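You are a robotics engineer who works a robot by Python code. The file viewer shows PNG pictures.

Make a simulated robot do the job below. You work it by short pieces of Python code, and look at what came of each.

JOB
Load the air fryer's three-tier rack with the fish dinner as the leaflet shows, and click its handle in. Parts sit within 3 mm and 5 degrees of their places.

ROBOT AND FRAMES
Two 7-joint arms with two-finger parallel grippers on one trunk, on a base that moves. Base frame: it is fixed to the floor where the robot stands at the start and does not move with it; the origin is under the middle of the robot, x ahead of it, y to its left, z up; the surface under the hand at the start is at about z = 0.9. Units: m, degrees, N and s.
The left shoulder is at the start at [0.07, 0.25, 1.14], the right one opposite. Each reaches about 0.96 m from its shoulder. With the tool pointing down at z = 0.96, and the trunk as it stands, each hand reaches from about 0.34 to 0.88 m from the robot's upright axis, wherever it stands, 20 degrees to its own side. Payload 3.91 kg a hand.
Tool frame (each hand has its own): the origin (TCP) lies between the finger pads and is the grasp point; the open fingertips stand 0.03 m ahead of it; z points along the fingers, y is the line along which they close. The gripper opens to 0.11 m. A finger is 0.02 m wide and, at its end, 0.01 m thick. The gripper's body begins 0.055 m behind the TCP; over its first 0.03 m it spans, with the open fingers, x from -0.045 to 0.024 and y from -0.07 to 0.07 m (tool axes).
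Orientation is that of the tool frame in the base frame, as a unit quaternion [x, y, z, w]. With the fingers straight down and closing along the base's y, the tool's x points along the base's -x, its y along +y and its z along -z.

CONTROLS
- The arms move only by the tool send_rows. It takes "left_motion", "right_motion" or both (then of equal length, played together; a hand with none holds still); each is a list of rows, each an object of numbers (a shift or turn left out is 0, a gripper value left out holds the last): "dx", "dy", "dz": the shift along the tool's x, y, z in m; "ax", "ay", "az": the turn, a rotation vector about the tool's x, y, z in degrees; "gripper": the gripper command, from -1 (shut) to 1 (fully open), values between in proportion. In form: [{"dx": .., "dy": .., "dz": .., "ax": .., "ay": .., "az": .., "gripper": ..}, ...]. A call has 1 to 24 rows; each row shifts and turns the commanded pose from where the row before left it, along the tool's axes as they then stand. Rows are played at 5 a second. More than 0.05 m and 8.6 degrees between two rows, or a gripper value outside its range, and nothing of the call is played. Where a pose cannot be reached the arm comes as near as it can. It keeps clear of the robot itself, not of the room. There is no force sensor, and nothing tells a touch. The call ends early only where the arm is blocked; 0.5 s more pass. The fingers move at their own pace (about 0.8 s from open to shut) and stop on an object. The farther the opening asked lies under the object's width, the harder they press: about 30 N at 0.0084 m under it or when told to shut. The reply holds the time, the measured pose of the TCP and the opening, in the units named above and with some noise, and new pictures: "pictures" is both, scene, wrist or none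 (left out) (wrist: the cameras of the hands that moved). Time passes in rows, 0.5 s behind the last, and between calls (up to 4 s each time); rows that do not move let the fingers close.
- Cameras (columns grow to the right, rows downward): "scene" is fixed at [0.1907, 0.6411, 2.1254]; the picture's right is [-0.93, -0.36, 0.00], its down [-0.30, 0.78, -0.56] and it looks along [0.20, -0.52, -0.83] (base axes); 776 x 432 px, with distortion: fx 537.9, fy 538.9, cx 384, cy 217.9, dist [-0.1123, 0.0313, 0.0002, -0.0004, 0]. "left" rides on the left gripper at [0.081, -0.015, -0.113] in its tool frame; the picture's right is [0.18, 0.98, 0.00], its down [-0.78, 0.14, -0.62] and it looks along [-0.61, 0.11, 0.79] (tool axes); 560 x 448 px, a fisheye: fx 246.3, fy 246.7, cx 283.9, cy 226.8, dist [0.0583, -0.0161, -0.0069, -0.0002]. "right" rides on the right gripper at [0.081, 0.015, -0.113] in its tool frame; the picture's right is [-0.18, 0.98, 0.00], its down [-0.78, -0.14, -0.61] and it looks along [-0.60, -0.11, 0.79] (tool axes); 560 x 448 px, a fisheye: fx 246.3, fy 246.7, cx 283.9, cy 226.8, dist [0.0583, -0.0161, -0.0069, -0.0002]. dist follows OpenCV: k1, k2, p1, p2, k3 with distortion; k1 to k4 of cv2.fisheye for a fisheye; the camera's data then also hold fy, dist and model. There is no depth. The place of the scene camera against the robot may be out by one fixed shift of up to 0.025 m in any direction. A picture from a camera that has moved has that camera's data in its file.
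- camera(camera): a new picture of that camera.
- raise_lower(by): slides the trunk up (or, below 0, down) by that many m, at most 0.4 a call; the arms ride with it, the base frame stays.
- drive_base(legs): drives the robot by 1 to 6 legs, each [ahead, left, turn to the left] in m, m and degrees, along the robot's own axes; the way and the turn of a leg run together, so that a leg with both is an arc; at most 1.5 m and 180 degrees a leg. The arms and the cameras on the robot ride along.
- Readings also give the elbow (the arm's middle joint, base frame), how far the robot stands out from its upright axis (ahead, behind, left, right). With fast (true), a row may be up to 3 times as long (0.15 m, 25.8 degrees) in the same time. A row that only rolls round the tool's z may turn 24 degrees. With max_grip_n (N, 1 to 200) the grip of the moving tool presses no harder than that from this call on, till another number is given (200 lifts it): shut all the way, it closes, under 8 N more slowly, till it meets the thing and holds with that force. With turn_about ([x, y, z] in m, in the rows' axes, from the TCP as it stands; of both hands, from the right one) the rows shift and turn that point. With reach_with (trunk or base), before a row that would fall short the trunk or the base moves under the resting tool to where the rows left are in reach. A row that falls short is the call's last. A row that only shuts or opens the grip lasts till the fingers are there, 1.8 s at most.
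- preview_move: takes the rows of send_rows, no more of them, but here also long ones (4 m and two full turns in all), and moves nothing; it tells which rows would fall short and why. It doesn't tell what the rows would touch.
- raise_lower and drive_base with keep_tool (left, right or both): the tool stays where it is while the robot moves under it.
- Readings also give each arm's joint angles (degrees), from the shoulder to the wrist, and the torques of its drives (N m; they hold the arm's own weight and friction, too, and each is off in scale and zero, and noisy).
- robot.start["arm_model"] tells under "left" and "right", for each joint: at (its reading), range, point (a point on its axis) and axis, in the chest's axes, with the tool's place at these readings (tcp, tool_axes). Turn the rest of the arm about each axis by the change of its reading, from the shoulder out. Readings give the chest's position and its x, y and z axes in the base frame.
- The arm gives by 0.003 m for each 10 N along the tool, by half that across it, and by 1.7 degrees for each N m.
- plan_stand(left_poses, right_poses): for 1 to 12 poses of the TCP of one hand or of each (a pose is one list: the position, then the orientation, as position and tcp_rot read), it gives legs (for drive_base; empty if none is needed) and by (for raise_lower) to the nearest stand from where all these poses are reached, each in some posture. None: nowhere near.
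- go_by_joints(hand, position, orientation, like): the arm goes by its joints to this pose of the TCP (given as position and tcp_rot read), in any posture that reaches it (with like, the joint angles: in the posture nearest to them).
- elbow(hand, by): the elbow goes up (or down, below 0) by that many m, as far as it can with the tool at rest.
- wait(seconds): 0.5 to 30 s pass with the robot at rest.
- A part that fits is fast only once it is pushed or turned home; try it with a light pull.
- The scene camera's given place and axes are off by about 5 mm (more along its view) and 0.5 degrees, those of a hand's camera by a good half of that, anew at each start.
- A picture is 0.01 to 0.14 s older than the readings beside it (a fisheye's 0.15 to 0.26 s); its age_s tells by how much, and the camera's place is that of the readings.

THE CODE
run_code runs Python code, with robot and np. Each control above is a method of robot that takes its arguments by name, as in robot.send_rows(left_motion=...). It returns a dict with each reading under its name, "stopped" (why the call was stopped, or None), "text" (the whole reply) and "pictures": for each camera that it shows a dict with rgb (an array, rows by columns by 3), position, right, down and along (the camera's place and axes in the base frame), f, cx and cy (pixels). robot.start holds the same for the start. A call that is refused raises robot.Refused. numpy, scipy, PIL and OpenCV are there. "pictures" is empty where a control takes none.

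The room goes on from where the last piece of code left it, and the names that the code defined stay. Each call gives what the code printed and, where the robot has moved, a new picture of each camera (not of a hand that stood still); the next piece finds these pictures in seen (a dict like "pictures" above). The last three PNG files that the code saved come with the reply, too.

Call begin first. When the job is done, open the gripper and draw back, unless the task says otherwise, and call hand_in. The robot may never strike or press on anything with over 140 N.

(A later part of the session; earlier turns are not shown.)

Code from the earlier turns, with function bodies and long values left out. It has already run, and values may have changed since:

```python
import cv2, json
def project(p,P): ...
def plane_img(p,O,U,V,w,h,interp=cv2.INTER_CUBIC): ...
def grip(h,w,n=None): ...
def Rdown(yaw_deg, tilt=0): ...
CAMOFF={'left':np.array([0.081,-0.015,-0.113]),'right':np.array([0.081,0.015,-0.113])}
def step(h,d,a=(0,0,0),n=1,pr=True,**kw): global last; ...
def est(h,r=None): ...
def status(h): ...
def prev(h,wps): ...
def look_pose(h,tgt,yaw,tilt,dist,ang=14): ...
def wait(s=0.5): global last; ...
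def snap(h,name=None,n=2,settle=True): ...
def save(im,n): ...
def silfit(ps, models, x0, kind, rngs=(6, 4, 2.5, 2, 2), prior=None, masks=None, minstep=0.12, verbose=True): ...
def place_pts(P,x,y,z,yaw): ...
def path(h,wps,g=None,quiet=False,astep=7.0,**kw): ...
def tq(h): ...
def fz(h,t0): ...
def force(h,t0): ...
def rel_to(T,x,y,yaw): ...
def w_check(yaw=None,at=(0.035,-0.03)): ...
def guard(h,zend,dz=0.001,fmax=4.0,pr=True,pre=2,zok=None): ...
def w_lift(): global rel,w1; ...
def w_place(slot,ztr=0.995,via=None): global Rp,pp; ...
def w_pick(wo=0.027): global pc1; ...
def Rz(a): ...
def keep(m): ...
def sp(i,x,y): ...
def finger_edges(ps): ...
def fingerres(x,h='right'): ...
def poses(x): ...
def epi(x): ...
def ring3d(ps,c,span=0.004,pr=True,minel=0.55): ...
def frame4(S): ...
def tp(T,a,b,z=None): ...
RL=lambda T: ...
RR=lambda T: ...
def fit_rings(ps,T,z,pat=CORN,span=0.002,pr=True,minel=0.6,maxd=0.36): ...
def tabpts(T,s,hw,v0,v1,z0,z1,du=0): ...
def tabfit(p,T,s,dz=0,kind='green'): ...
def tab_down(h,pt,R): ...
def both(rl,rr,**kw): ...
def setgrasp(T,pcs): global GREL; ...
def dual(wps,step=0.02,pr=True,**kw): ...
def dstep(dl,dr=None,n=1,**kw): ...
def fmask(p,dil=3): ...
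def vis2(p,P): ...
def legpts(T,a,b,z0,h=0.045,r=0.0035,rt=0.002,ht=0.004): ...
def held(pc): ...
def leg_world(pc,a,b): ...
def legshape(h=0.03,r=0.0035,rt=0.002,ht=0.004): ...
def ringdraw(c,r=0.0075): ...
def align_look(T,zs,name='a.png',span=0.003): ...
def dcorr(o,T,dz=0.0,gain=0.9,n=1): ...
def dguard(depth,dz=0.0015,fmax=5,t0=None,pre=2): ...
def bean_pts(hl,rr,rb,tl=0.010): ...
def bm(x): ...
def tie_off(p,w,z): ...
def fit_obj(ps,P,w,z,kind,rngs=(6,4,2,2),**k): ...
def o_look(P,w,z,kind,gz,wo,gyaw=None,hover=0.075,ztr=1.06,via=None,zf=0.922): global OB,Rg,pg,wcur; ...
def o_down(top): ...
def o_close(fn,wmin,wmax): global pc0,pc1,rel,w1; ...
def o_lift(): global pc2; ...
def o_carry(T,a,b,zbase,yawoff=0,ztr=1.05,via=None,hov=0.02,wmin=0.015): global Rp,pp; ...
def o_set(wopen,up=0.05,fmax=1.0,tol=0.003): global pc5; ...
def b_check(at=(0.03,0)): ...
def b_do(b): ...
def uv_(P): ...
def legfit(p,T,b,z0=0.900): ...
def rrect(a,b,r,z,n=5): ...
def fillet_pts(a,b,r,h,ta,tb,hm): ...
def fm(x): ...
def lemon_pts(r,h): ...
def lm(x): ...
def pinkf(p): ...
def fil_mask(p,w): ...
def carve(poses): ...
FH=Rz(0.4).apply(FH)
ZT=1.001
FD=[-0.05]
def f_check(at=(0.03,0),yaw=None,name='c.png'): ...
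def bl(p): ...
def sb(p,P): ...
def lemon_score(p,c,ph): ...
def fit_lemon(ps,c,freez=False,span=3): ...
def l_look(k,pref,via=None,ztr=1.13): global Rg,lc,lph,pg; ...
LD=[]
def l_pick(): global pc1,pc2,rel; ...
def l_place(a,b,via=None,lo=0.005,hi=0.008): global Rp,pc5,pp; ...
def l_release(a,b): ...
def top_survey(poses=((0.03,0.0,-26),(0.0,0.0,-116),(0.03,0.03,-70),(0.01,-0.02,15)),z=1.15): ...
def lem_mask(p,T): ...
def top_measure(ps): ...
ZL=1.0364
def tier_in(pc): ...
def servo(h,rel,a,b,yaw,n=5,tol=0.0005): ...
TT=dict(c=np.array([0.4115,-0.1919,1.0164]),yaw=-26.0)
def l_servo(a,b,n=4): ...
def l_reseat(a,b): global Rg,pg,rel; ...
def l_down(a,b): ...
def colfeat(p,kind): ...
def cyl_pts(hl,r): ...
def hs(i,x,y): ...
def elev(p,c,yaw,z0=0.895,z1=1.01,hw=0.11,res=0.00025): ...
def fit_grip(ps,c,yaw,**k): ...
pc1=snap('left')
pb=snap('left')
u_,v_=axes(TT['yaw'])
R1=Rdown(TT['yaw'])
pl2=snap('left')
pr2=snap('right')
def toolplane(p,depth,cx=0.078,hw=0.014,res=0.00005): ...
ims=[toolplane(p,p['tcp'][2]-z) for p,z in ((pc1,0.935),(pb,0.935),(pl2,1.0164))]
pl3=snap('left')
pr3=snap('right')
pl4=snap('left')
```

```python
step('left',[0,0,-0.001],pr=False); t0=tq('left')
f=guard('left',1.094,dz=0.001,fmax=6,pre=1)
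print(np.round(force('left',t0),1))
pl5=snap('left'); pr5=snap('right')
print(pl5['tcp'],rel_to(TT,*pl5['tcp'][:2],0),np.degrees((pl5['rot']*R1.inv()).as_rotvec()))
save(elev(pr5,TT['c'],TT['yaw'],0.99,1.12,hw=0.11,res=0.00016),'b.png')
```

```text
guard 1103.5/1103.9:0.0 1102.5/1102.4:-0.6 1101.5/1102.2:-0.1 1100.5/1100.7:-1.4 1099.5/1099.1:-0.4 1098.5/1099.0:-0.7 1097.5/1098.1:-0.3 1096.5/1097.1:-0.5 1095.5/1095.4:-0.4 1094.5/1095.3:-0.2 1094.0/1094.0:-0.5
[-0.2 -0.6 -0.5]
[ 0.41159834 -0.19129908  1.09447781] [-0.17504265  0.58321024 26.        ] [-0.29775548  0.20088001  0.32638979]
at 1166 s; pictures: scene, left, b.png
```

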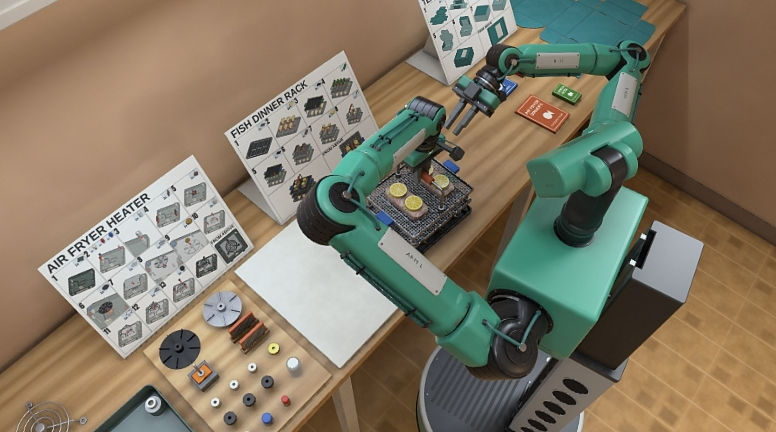

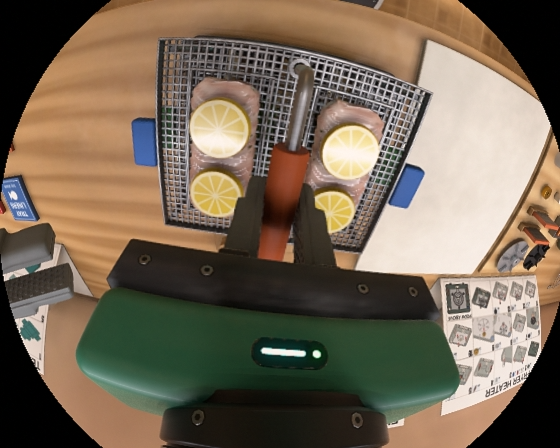

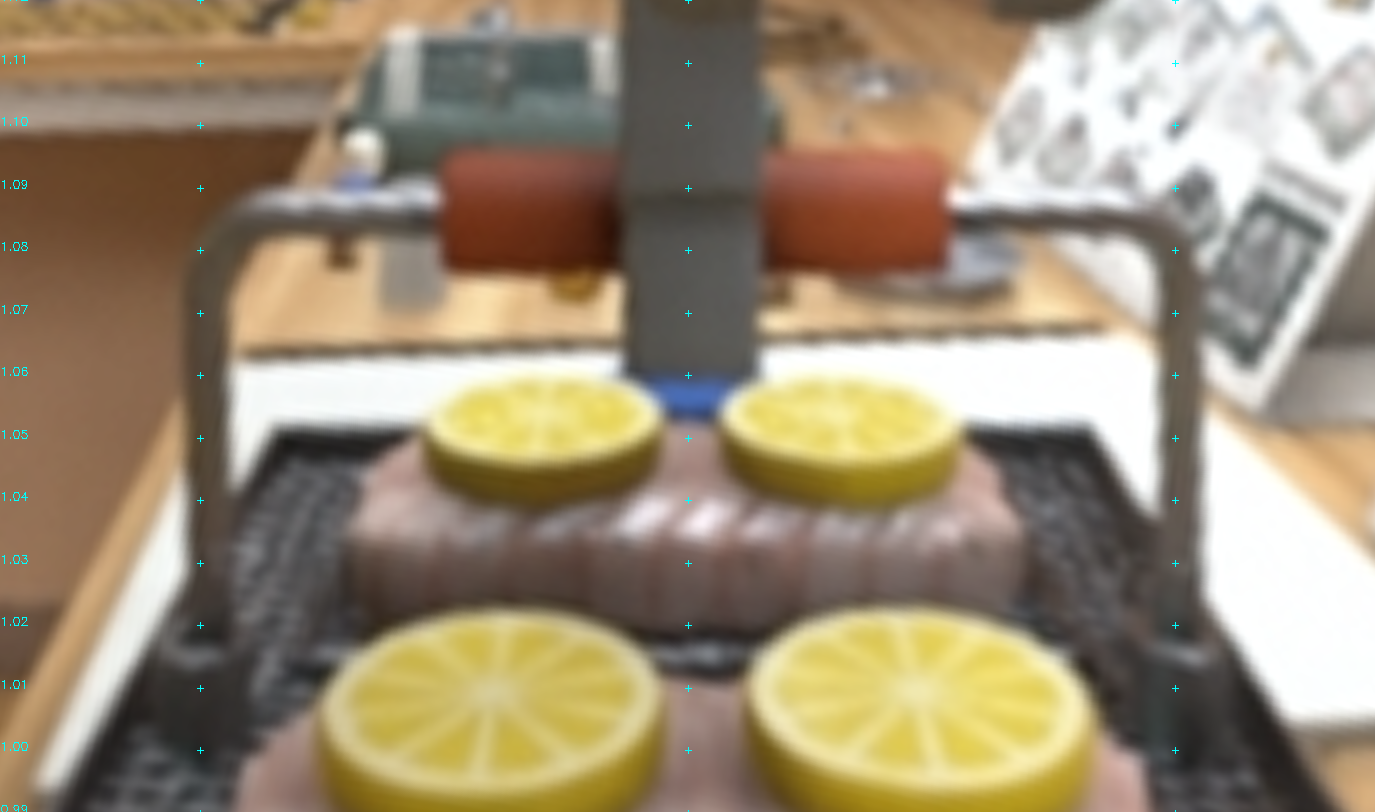

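```python
LOG=[]
def push(nmax,flim,dz=0.0008):
    for i in range(nmax):
        step('left',[0,0,-dz],pr=False); f=fz('left',t0); z=est('left')[0][2]
        LOG.append((z,f)); print('%.1f  fz %.1f'%(z*1e3,f),np.round(force('left',t0),1))
        if f>flim: break
push(16,14)
pl6=snap('left'); pr6=snap('right')
print(pl6['tcp'],rel_to(TT,*pl6['tcp'][:2],0),np.degrees((pl6['rot']*R1.inv()).as_rotvec()))
save(elev(pr6,TT['c'],TT['yaw'],0.99,1.12,hw=0.11,res=0.00016),'b.png')
```

```text
1094.0  fz -0.7 [-0.2  0.  -0.7]
1093.3  fz 0.2 [0.2 0.  0.2]
1092.1  fz -0.4 [-0.   0.3 -0.3]
1092.2  fz -0.4 [ 0.1  0.1 -0.4]
1090.5  fz -0.0 [ 0.1 -0.4 -0.2]
1089.2  fz 0.1 [ 0.1 -0.1  0.1]
1089.2  fz -0.3 [ 0.3 -0.6 -0.7]
1087.4  fz -0.4 [-0.3 -0.5 -0.7]
1086.0  fz -1.1 [-1.9 -1.5 -1.6]
1086.0  fz 1.3 [-1.1 -2.4  0.2]
1086.2  fz 0.7 [-0.8 -2.7 -0.5]
1086.2  fz 4.2 [-0.8 -2.8  2.9]
1086.3  fz 6.8 [-0.7 -2.6  5.6]
1085.1  fz 9.2 [-0.8 -2.6  8. ]
1084.9  fz 11.3 [-0.7 -2.1 10.3]
1085.2  fz 13.2 [-0.8 -1.4 12.6]
[ 0.41099782 -0.19236749  1.08586626] [-0.24641956 -0.64032075 26.        ] [-0.34544259  0.14752316  0.28007795]
at 1174 s; pictures: scene, left, b.png
```

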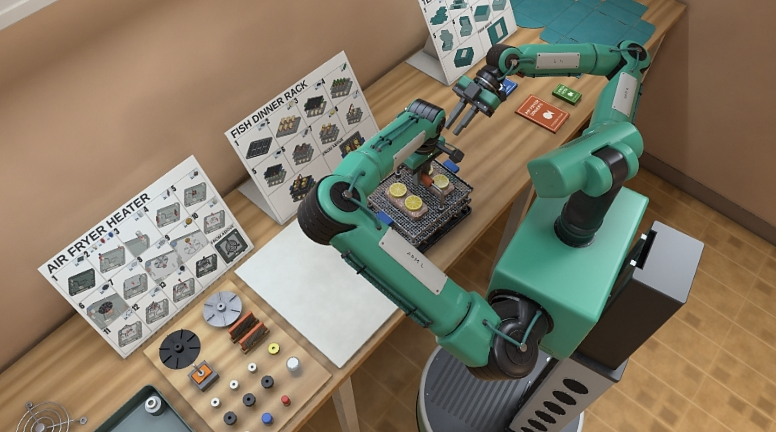

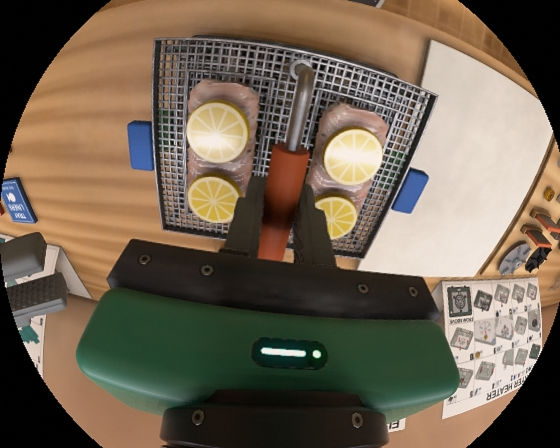

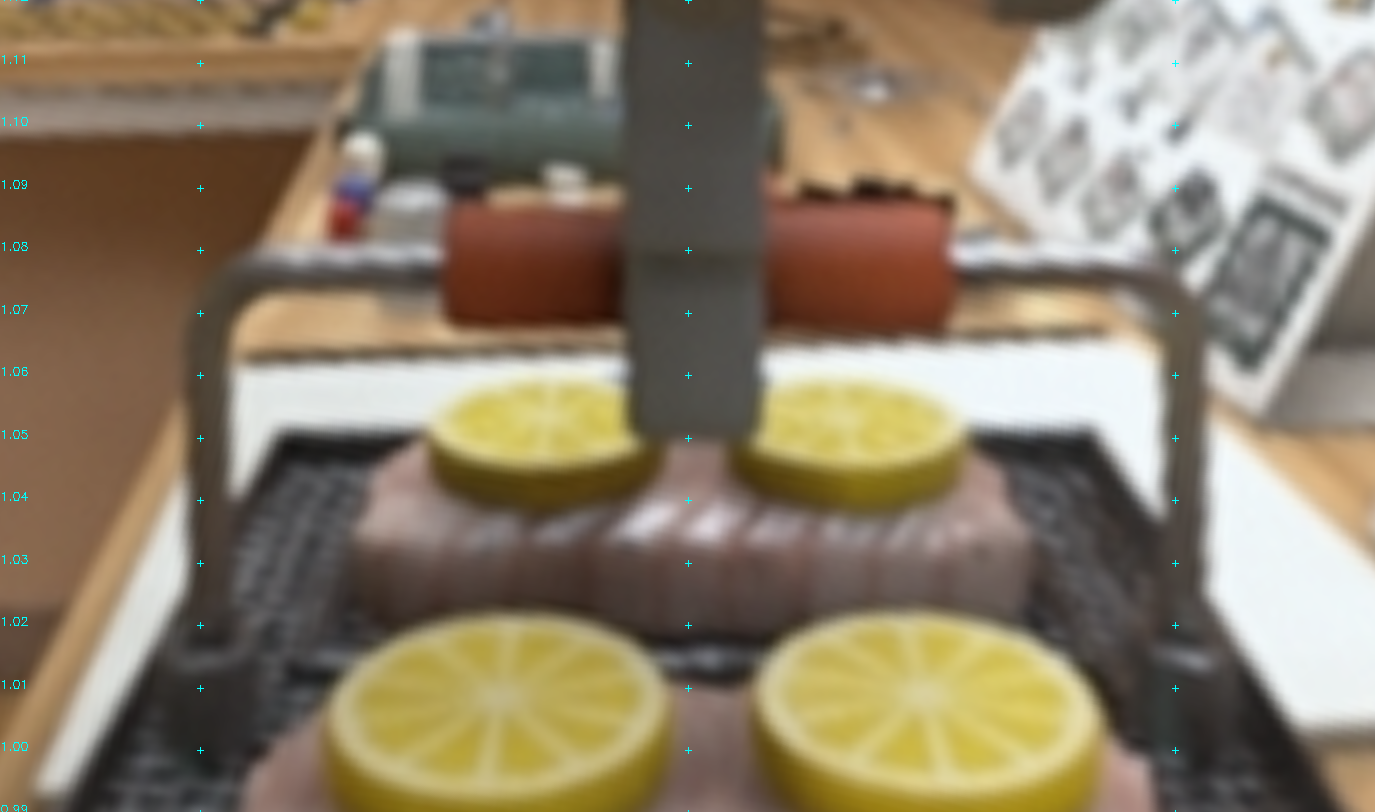

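```python
push(8,24)
pl7=snap('left'); pr7=snap('right')
print(pl7['tcp'],rel_to(TT,*pl7['tcp'][:2],0),np.degrees((pl7['rot']*R1.inv()).as_rotvec()))
def same(p,ref):
    q=dict(ref); q['rgb']=p['rgb']; return q
def shift(a,b,box):
    x0,x1,y0,y1=box
    A=cv2.cvtColor(a['rgb'],cv2.COLOR_RGB2GRAY).astype(np.float32); B=cv2.cvtColor(b['rgb'],cv2.COLOR_RGB2GRAY).astype(np.float32)
    A=cv2.GaussianBlur(A,(0,0),0.8);B=cv2.GaussianBlur(B,(0,0),0.8)
    W=np.array([[1,0,x0],[0,1,y0]],np.float32)
    cc,W=cv2.findTransformECC(A[y0:y1,x0:x1],B,W,cv2.MOTION_TRANSLATION,(3,100,1e-5),None,1)
    return np.round([W[0,2]-x0,W[1,2]-y0,cc],2)
for nm,a,b in (('5-6',pr5,pr6),('6-7',pr6,pr7),('2-7',pr2,pr7)):
    print(nm,'lemons',shift(a,b,(230,335,65,105)),'leaflet',shift(a,b,(30,170,80,220)),'tab',shift(a,b,(230,305,3,40)))
g=project(pr6,tp(TT,0,0,1.077)); print(g)
x,y=int(g[0]),int(g[1]); print('grip',shift(pr6,pr7,(x+12,x+42,y-14,y+10)),shift(pr6,pr7,(x-42,x-12,y-8,y+14)))
save(np.vstack([elev(same(p,pr5),TT['c'],TT['yaw'],0.99,1.10,hw=0.11,res=0.0002) for p in (pr6,pr7)]),'b.png')
```

```text
1085.2  fz 12.3 [-0.5 -1.5 11.6]
1085.3  fz 14.9 [-0.7 -0.8 14.6]
1085.4  fz 17.6 [-0.5 -0.3 17.5]
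1085.4  fz 16.4 [-0.5 -1.1 15.9]
1085.4  fz 19.8 [-0.6  0.  19.9]
1085.5  fz 22.0 [-0.3  0.  22. ]
1085.0  fz 23.8 [-0.3  0.2 23.9]
1085.1  fz 25.5 [-0.2  0.3 25.7]
[ 0.41092128 -0.19199703  1.08569692] [-0.47761167 -0.34090121 26.        ] [-0.63005078 -0.05450907  0.32449018]
5-6 lemons [-0.82  0.11  1.  ] leaflet [-0.11 -0.05  1.  ] tab [-0.91  0.33  0.98]
6-7 lemons [-0.51 -0.24  1.  ] leaflet [-0.19 -0.17  1.  ] tab [-0.6  -0.24  0.98]
2-7 lemons [-1.38 -0.16  0.99] leaflet [-0.29 -0.21  1.  ] tab [-1.6   0.15  0.98]
[292.94900935 143.04654328]
grip [-0.36 -0.17  1.  ] [-0.49 -0.08  1.  ]
at 1177 s; pictures: scene, b.png
```

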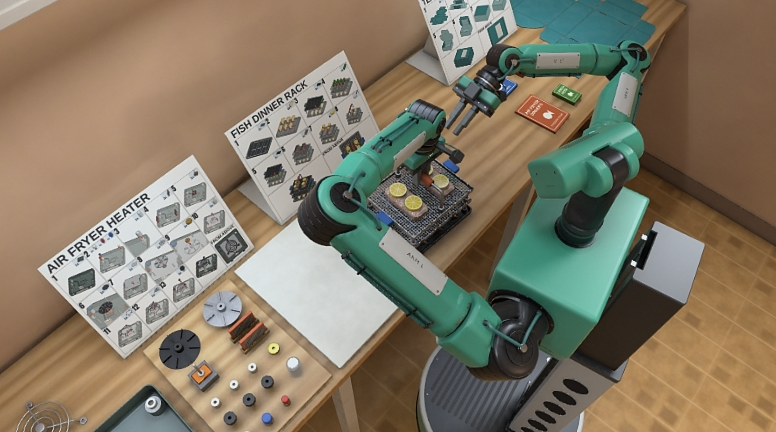

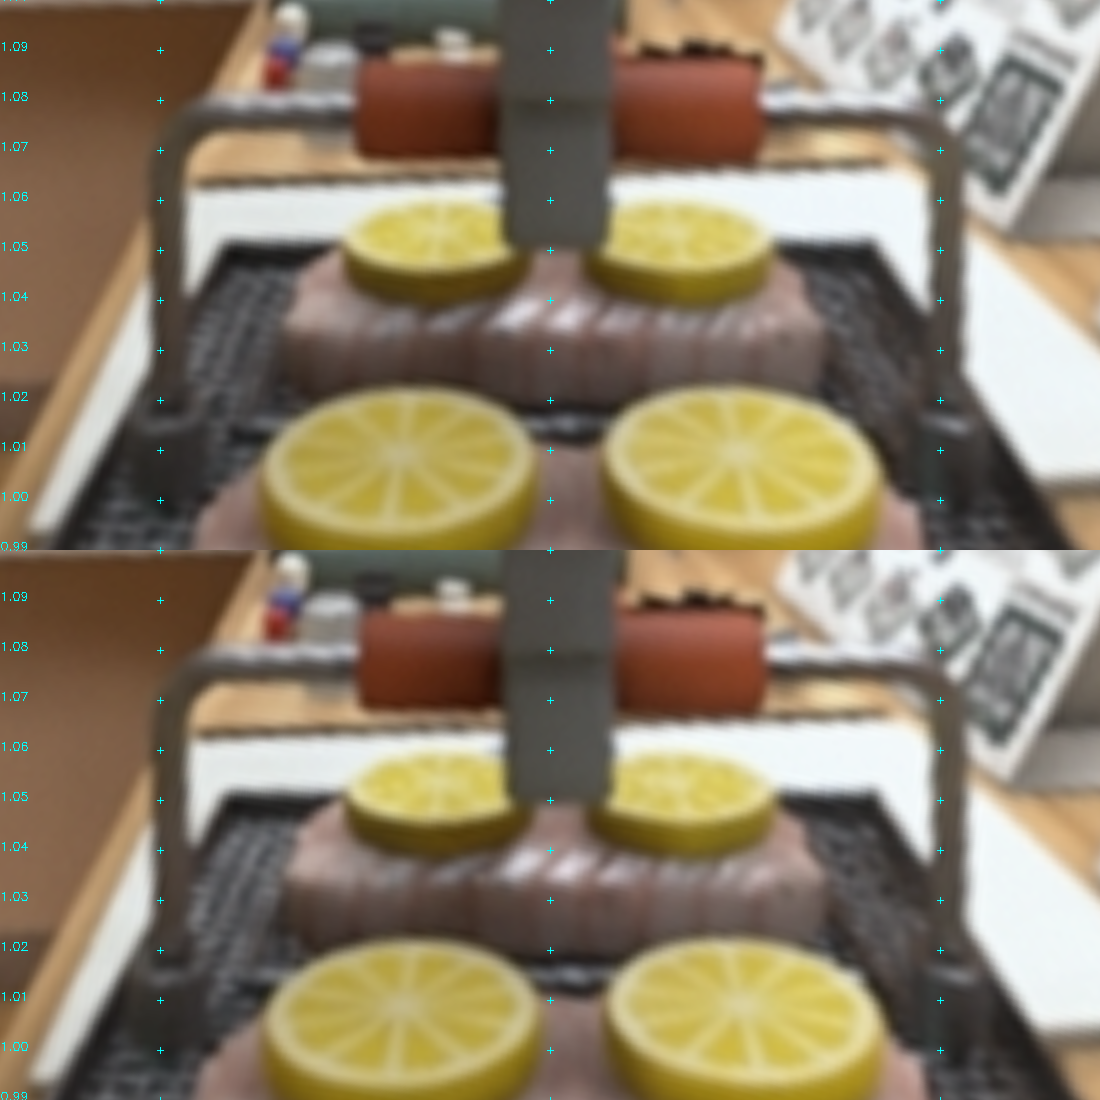

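```python
def obs():
    p=snap('right',n=1)
    bg=shift(pr7,p,(30,170,80,220))[:2]
    return p,'lem',shift(pr7,p,(230,335,65,105))[:2]-bg,'grip',shift(pr7,p,(x+12,x+42,y-14,y+10))[:2]-bg,shift(pr7,p,(x-42,x-12,y-8,y+14))[:2]-bg
f=25
for i in range(20):
    d=0.0016 if f>9 else 0.0006
    step('left',[0,0,d],pr=False); f=fz('left',t0); z=est('left')[0][2]
    o=obs()
    print('%.1f  fz %.1f'%(z*1e3,f),np.round(force('left',t0),1),*o[1:])
    if f<-3.2 or z>1.0885: break
pr8=o[0]
```

```text
1085.0  fz 20.0 [ 1.8  0.1 20.5] lem [ 0.24 -0.11] grip [ 0.12 -0.04] [ 0.11 -0.05]
1085.0  fz 15.2 [ 0.3 -1.2 15.7] lem [ 0.12 -0.03] grip [ 0.07 -0.03] [ 0.03 -0.02]
1085.0  fz 10.8 [ 2.2 -0.9 11.4] lem [ 0.36 -0.11] grip [ 0.18 -0.03] [ 0.42 -0.1 ]
1083.9  fz 9.2 [ 0.3 -2.1  8.7] lem [0.28 0.01] grip [ 0.15 -0.02] [ 0.28 -0.1 ]
1084.0  fz 5.4 [ 2.3 -1.9  4.6] lem [ 0.54 -0.08] grip [ 0.32 -0.04] [ 0.44 -0.14]
1084.0  fz 5.6 [ 2.3 -1.8  4.6] lem [ 0.51 -0.05] grip [ 0.33 -0.03] [ 0.45 -0.12]
1084.0  fz 3.1 [ 0.3 -2.8  2.7] lem [0.44 0.  ] grip [ 0.21 -0.02] [ 0.51 -0.14]
1083.8  fz 1.1 [ 2.6 -1.9  0.1] lem [ 0.73 -0.12] grip [ 0.43 -0.05] [ 0.53 -0.16]
1084.8  fz 1.4 [ 0.3 -2.3  0.2] lem [ 0.6  -0.01] grip [ 0.28 -0.01] [ 0.53 -0.1 ]
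1084.6  fz -1.7 [-0.5 -2.7 -2.9] lem [0.64 0.01] grip [0.3  0.01] [ 0.47 -0.1 ]
1084.6  fz -2.0 [-0.9 -2.7 -2.9] lem [0.69 0.04] grip [0.37 0.03] [ 0.39 -0.13]
1084.5  fz -5.3 [ 0.3 -1.7 -5.6] lem [0.79 0.36] grip [0.4  0.24] [0.34 0.1 ]
at 1188 s; pictures: scene
```

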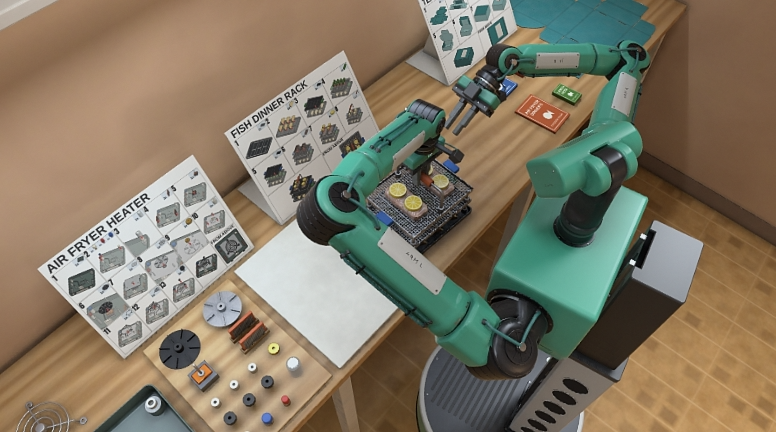

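```python
step('left',[0,0,0.0007],pr=False); o=obs(); print('%.1f  fz %.1f'%(est('left')[0][2]*1e3,fz('left',t0)),np.round(force('left',t0),1),*o[1:]); pr9=o[0]
for i in range(12):
    step('left',[0,0,-0.0008],pr=False); f=fz('left',t0); o=obs()
    print('%.1f  fz %.1f'%(est('left')[0][2]*1e3,f),np.round(force('left',t0),1),*o[1:])
    if f>8: break
```

```text
1086.1  fz -5.8 [ 0.4 -0.4 -6. ] lem [1.43 1.05] grip [0.86 1.03] [0.19 0.71]
1085.1  fz -3.6 [-0.4 -1.7 -5.3] lem [1.37 0.35] grip [0.62 0.31] [0.59 0.06]
1084.7  fz -3.1 [ 1.4 -0.7 -2.9] lem [0.78 0.21] grip [0.42 0.11] [ 0.37 -0.02]
1084.8  fz 1.0 [ 0.  -2.2 -0.2] lem [0.67 0.27] grip [0.37 0.15] [0.27 0.02]
1084.4  fz 1.2 [-0.  -2.7  0. ] lem [0.67 0.26] grip [0.38 0.12] [ 0.3  -0.01]
1084.7  fz 4.3 [ 2.5 -1.6  2.9] lem [0.84 0.18] grip [0.45 0.12] [ 0.46 -0.02]
1085.1  fz 7.2 [ 0.7 -2.1  4.9] lem [0.64 0.26] grip [0.37 0.13] [0.44 0.01]
1085.2  fz 9.1 [ 2.6 -1.2  7.3] lem [0.77 0.17] grip [0.41 0.1 ] [0.49 0.01]
at 1195 s; pictures: scene
```

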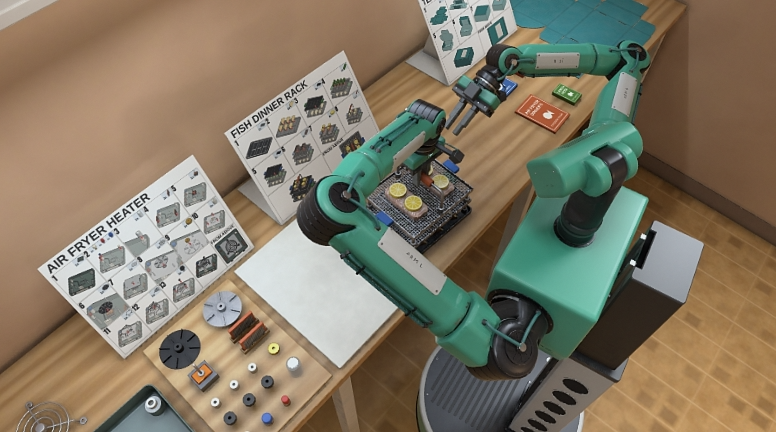

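```python
for i in range(6):
    step('left',[0,0,0.0008],pr=False); f=fz('left',t0); print('%.1f  fz %.1f'%(est('left')[0][2]*1e3,f),np.round(force('left',t0),1))
    if f<2.5: break
grip('left',0.026,40); o=obs(); print(status('left'),*o[1:])
grip('left',0.045,40); o=obs(); print(status('left'),*o[1:])
p0,R0=est('left')
path('left',[(p0+[0,0,0.045],R0,0.008),(p0+[0,0,0.11],R0,0.02)])
o=obs(); print(*o[1:]); pr10=o[0]
save(elev(pr10,TT['c'],TT['yaw'],0.99,1.12,hw=0.11,res=0.00016),'b.png')
```

```text
1085.2  fz 3.9 [1.7 1.5 4.4]
1085.6  fz 5.0 [1.7 1.7 5.7]
1085.5  fz 1.2 [1.8 1.3 1.7]
left width 0.026
left pos [ 0.4112 -0.1921  1.0847] err [  0.8  -0.8 -23.3] rot [-0.3  0.1  0.3] w 0.0260 J [118.7, 4.3, -103.4, 101.9, 116.6, -74.3, 76.9] lem [0.73 0.18] grip [0.38 0.13] [ 0.62 -0.01]
left width 0.0451
left pos [ 0.4115 -0.193   1.0845] err [  1.1  -1.7 -23.5] rot [-0.3  0.2  0.3] w 0.0451 J [118.7, 4.2, -103.3, 101.7, 116.6, -74.4, 76.7] lem [0.73 0.15] grip [0.41 0.13] [ 0.47 -0.02]
left pos [ 0.4114 -0.1919  1.194 ] err [-0.1  1.2 -0.5] rot [0. 0. 0.] w 0.0451 J [125.5, 5.6, -96.2, 95.4, 124.9, -84.7, 72.5]
lem [0.75 0.31] grip [ 0.56 -0.33] [ 0.19 -0.01]
at 1202 s; pictures: scene, left, b.png
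```

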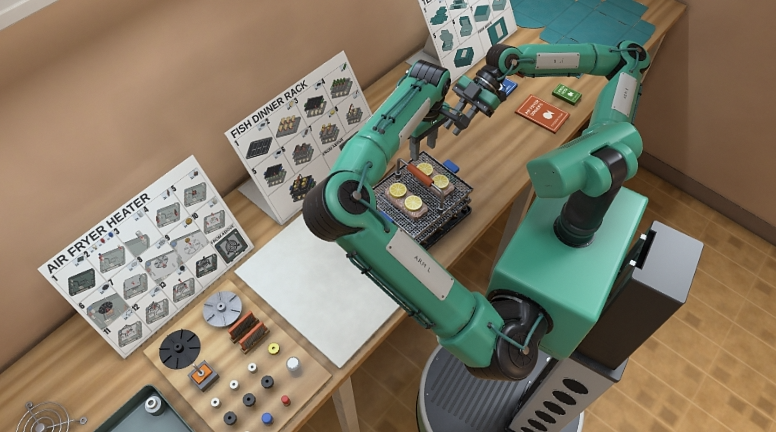

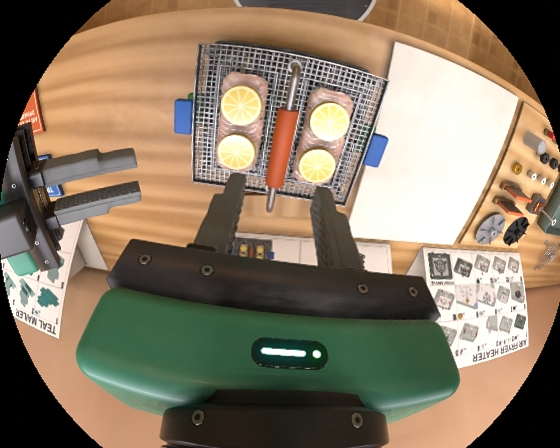

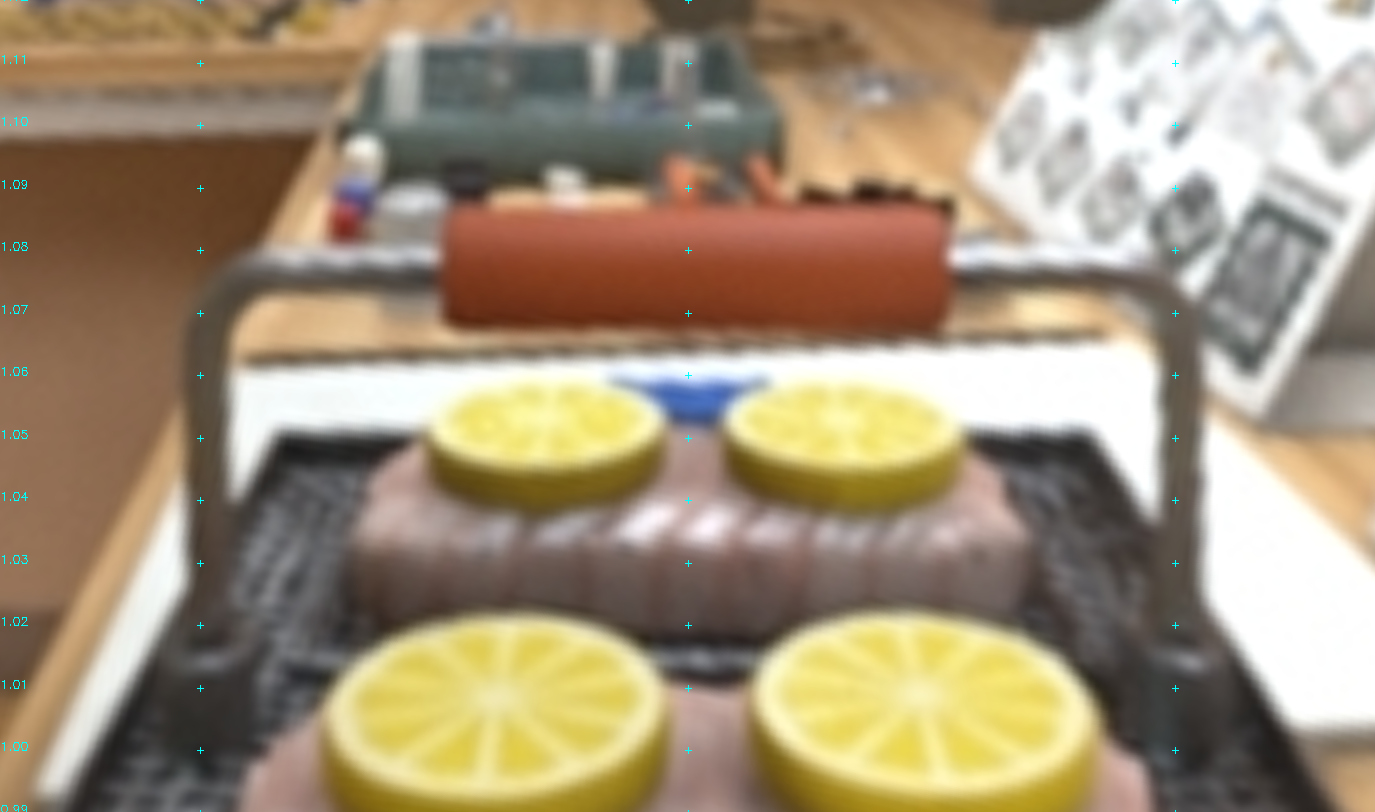

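```python
p,R=look_pose('right',tp(TT,0,0,0.97),64,62,0.35,ang=18)
print(np.round(p,3),rel_to(TT,p[0],p[1],0),np.round(p+R.apply(CAMOFF['right']),3))
p0,R0=est('right'); pm=np.array([p[0],p[1],p0[2]])
r=prev('right',[(pm,R),(p,R)])
if 'every row' in r['text']:
    path('right',[(pm,R,0.02),(p,R,0.015)])
    pr11=snap('right')
    save(elev(pr11,tp(TT,0,-0.06),TT['yaw'],0.885,1.10,hw=0.13,res=0.0002),'a.png')
```

```text
[ 0.334 -0.384  1.049] [  15.         -206.88243898   26.        ] [ 0.26  -0.502  1.031]
every row is in reach
right pos [ 0.3342 -0.3836  1.0482] err [-0.1  0.9 -1. ] rot [-0.2 -0.1 -0. ] w 0.0196 J [110.1, 97.8, -114.3, 129.5, -41.8, 49.3, 114.5]
at 1205 s; pictures: scene, right, a.png
```

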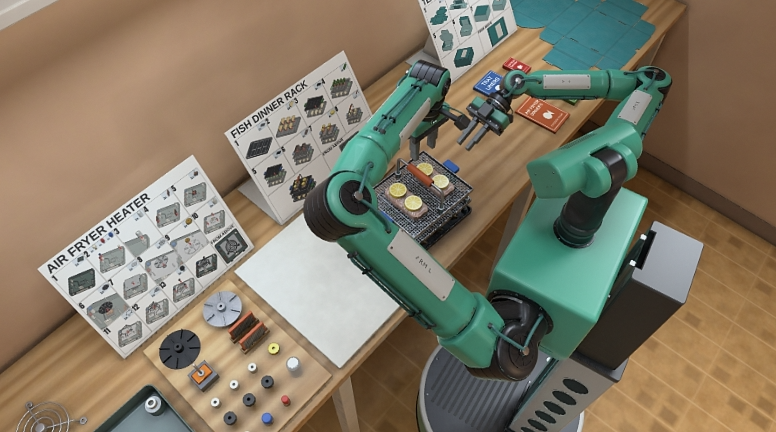

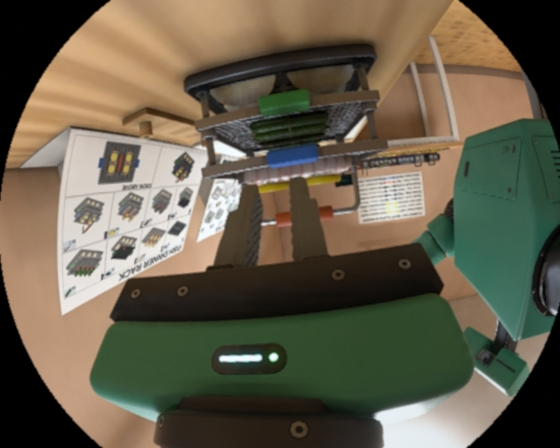

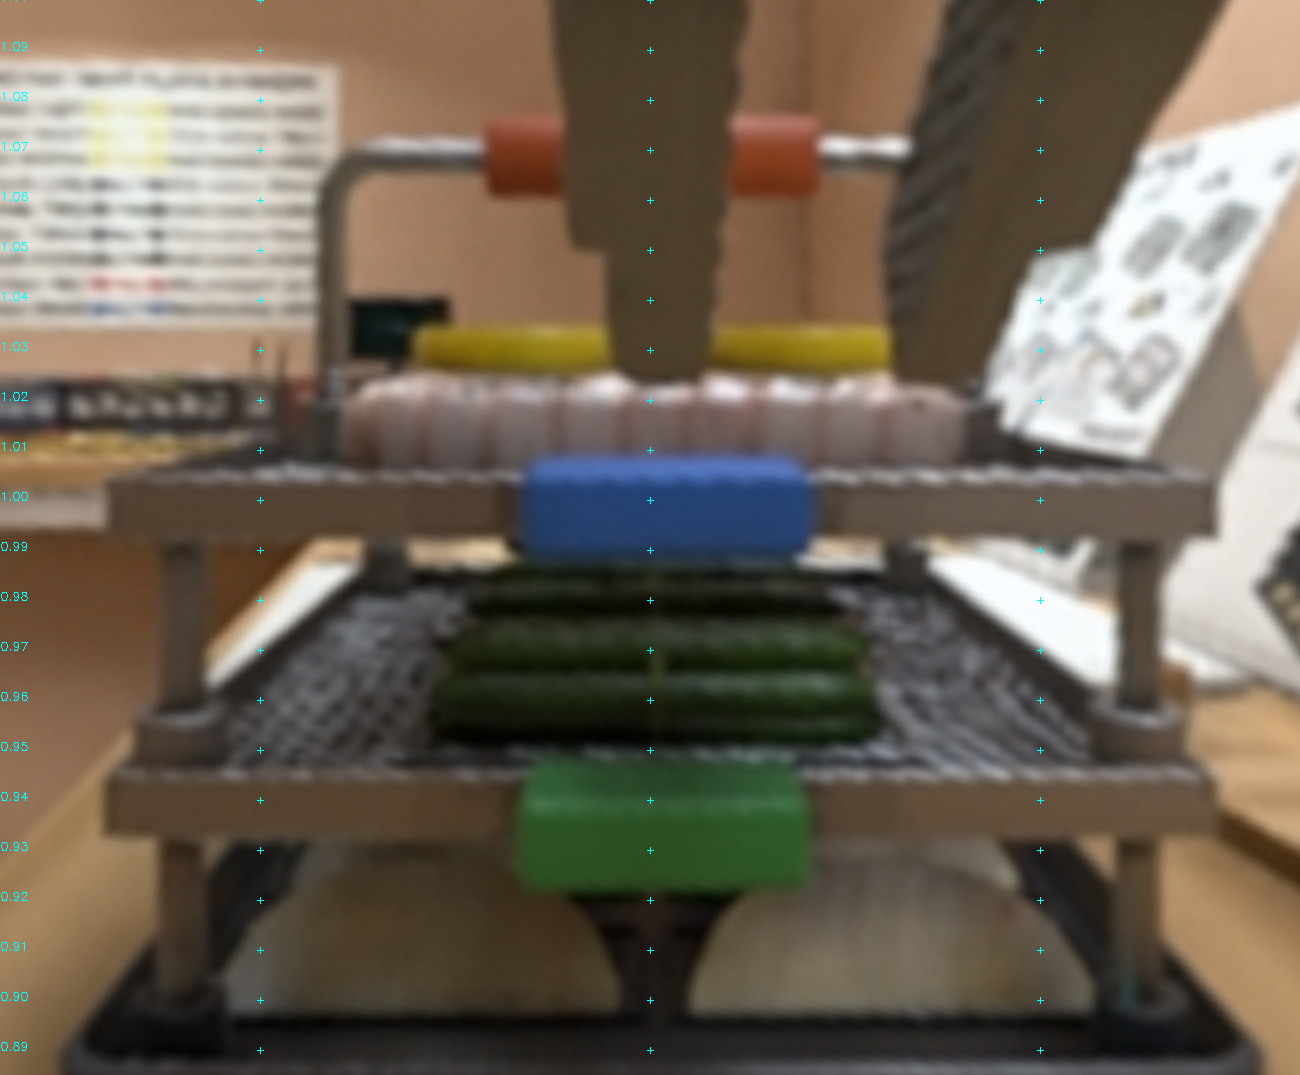

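```python
p0,R0=est('right')
pa_=p0+[0,0,0.12]; pb_=np.array([0.307,-0.495,1.17]); Rb=Rdown(70)
r=prev('right',[(pa_,R0),(pb_,Rb)])
if 'every row' in r['text']:
    path('right',[(pa_,R0,0.025),(pb_,Rb,0.025)]); grip('right',0.10,40)
PS=top_survey(poses=((0,0,-26),(0,0,-70),(0,0,-116),(0,0,10)),z=1.17)
out={}
for p in PS:
    w=fit_grip([p],tp(TT,0,0,1.077),TT['yaw'],verbose=False)
    T=dict(c=np.array([w[0]/1e3,w[1]/1e3,1.0164]),yaw=w[2]); out.setdefault('handle vs TT',[]).append(rel_to(TT,w[0]/1e3,w[1]/1e3,w[2]))
    for a,b in LD:
        c,ph,s=fit_lemon([p],tp(T,a,b,ZL)); out.setdefault(('lemon',a,b),[]).append(np.r_[rel_to(T,c[0],c[1],0)[:2]-[a*1e3,b*1e3],(ph-T['yaw'])%36-18])
    for b in FD:
        t=tp(T,0,b); w=silfit([p],lambda x:[place_pts(FH,x[0]/1e3,x[1]/1e3,ZT+0.001,x[2])],[t[0]*1e3,t[1]*1e3,T['yaw']],'pk',rngs=(5,3,2,2),masks=[lem_mask(p,T)],verbose=False)
        out.setdefault(('fillet',b),[]).append(rel_to(T,w[0]/1e3,w[1]/1e3,w[2])-[0,b*1e3,0])
for k,v in out.items(): print(k,'median',np.round(np.median(v,0),1),'each',np.round(v,1).tolist())
save(np.hstack([p['rgb'][:260,120:450] for p in PS]),'a.png')
```

```text
every row is in reach
right pos [ 0.307  -0.4965  1.172 ] err [-0.  -1.5  2. ] rot [-0.2  0.   0. ] w 0.0196 J [123.9, 81.3, -95.1, 121.5, -70.3, 111.3, 141.6]
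right width 0.0994
handle vs TT median [0.2 0.8 0.2] each [[-0.2, 0.8, 0.0], [0.3, 0.8, 0.1], [0.0, 1.0, 0.3], [0.3, 0.5, 0.2]]
('lemon', 0.028, -0.05) median [ 0.5  0.9 -0.4] each [[0.7, 0.8, -0.0], [0.3, 1.1, -0.4], [0.6, 1.3, -0.5], [0.4, 0.6, -0.4]]
('lemon', -0.028, -0.05) median [1.  0.5 0.1] each [[1.0, 0.5, 0.2], [0.8, 0.6, -0.2], [1.0, 0.9, 0.1], [1.2, 0.3, 0.1]]
('lemon', 0.028, 0.05) median [ 0.5 -1.3 -0.3] each [[0.4, -1.4, -0.8], [0.2, -1.3, 0.2], [0.6, -1.2, -0.4], [0.7, -1.9, -0.2]]
('lemon', -0.028, 0.05) median [ 0.9 -1.   0.1] each [[0.7, -1.1, 0.4], [0.7, -0.8, 0.3], [1.4, -0.7, -0.2], [1.2, -1.4, -0.1]]
('fillet', -0.05) median [-0.1 -0.7  0.2] each [[-0.1, -0.4, 0.7], [-0.7, -1.1, 0.6], [0.4, -2.3, -1.2], [-0.1, 0.2, -0.1]]
('fillet', 0.05) median [ 0.2 -0.4 -0.3] each [[0.1, -0.4, -0.7], [-0.2, -0.3, -0.3], [0.3, -0.6, -0.3], [0.7, -0.1, 0.7]]
at 1221 s; pictures: scene, right, left, a.png
```

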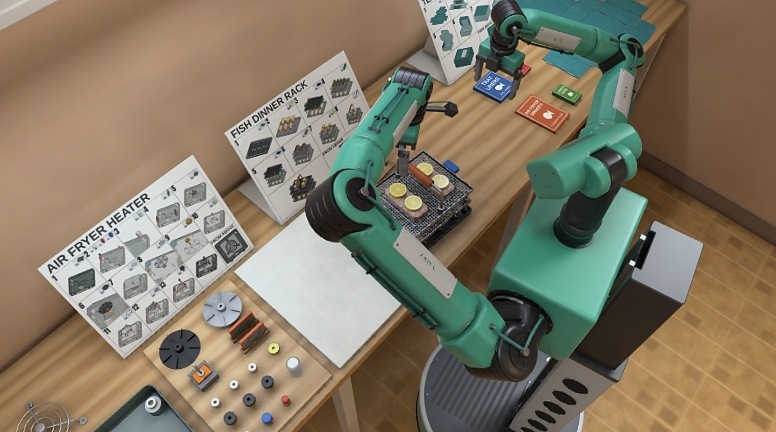

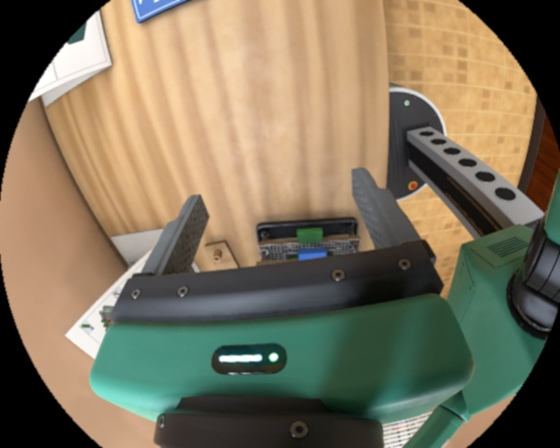

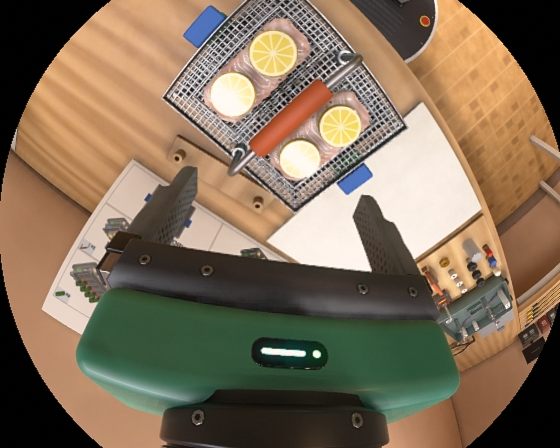

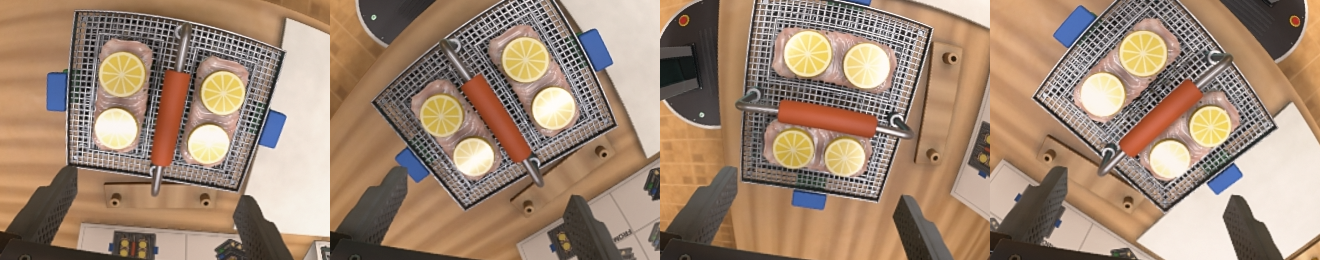

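```python
pe=tp(TT,0.02,0.30,1.22); Re=Rdown(-15)
r=prev('left',[(est('left')[0]+[0,0,0.05],None or est('left')[1]),(pe,Re)])
if 'every row' in r['text']:
    path('left',[(est('left')[0]+[0,0,0.05],est('left')[1],0.025),(pe,Re,0.03)],g=1)
wait(2)
s=robot.camera(camera='scene')['pictures']['scene']['rgb']
s0=robot.start['pictures']['scene']['rgb']
save(np.vstack([cv2.resize(a,None,fx=1.6,fy=1.6,interpolation=cv2.INTER_CUBIC) for a in (s0,s)]),'a.png')
print(status('left')); print(status('right'))
```

```text
every row is in reach
left pos [0.5596 0.0685 1.2229] err [-1.4 -0.5  2.9] rot [ 0.1  0.1 -0.1] w 0.1095 J [127.8, 39.6, -103.7, 100.7, 120.0, -95.8, 55.9]
left pos [0.5596 0.0689 1.223 ] err [-1.4 -0.   3. ] rot [ 0.1 -0.  -0.1] w 0.1095 J [127.8, 39.6, -103.7, 100.7, 120.0, -95.8, 56.0]
right pos [ 0.3066 -0.4963  1.1721] err [-0.4 -1.3  2.1] rot [-0.1  0.2  0. ] w 0.0994 J [124.4, 80.8, -94.7, 120.6, -69.4, 112.1, 141.5]
at 1226 s; pictures: scene, left, a.png
```

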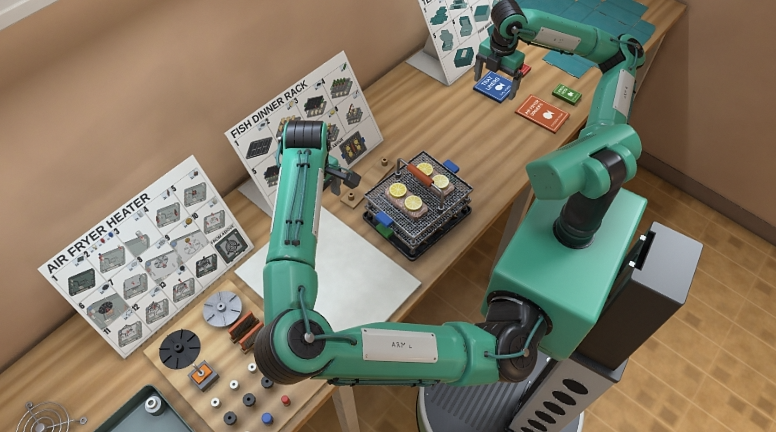

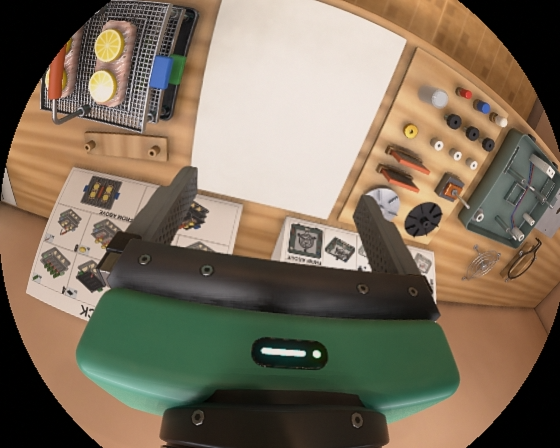

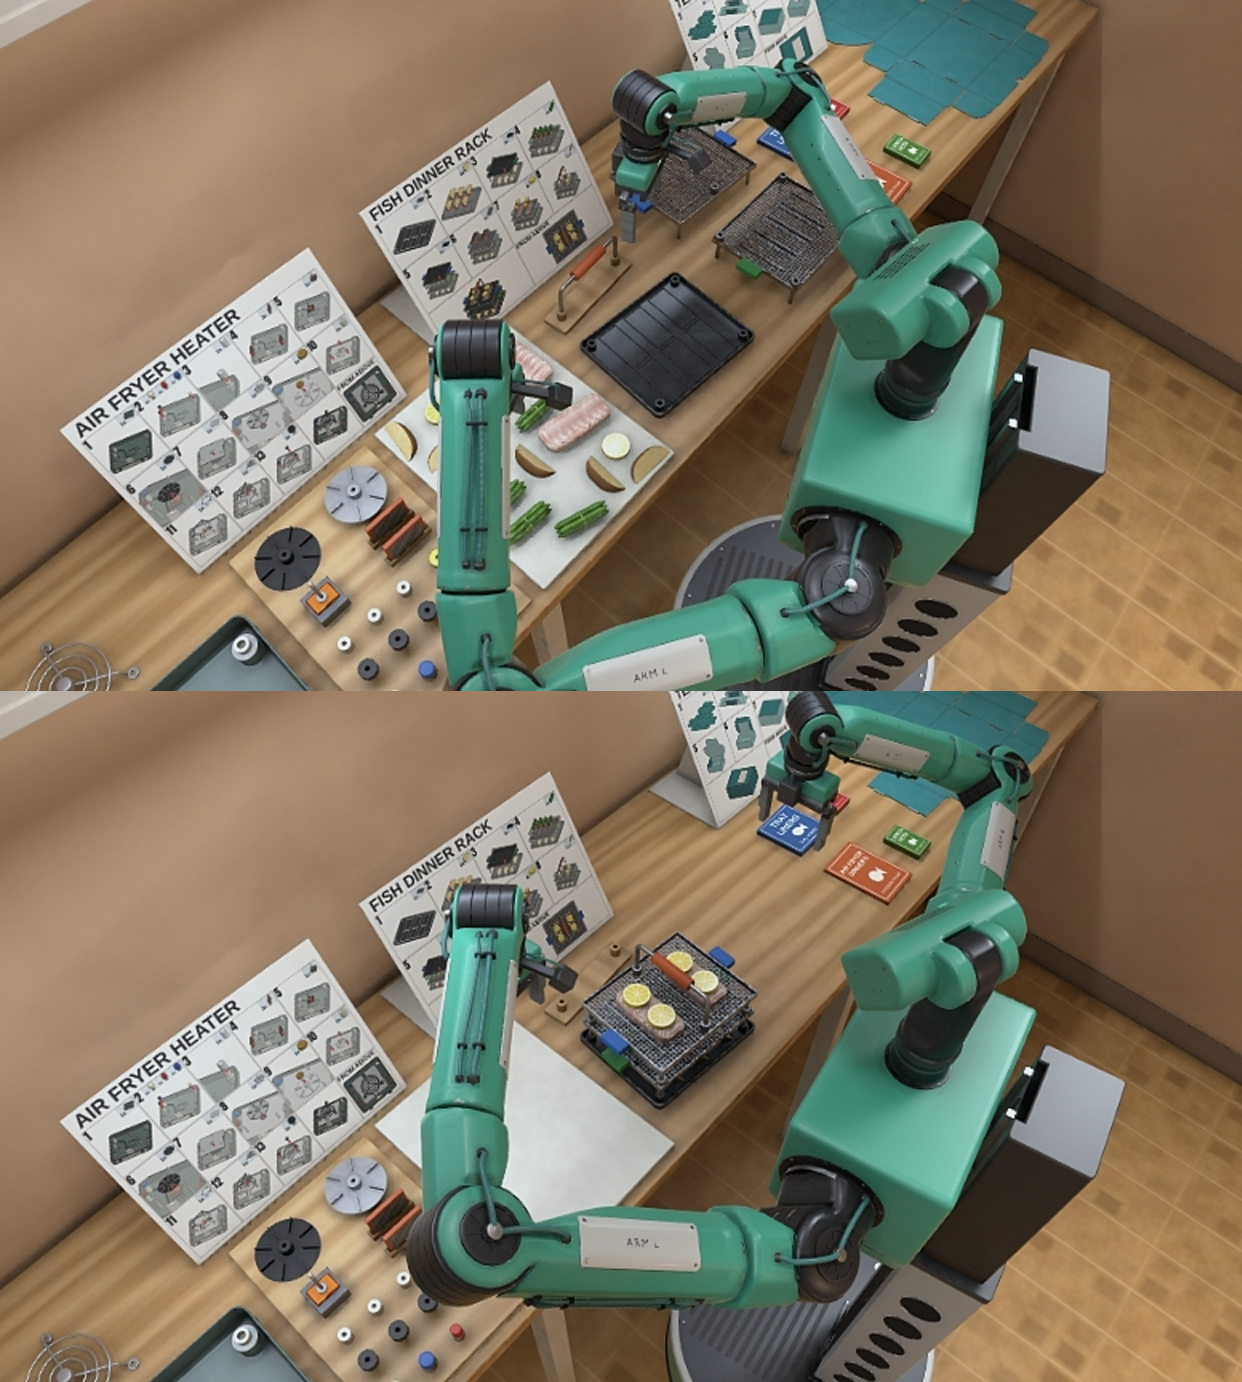

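Request:
hand_in()

```text
Handed in.
```

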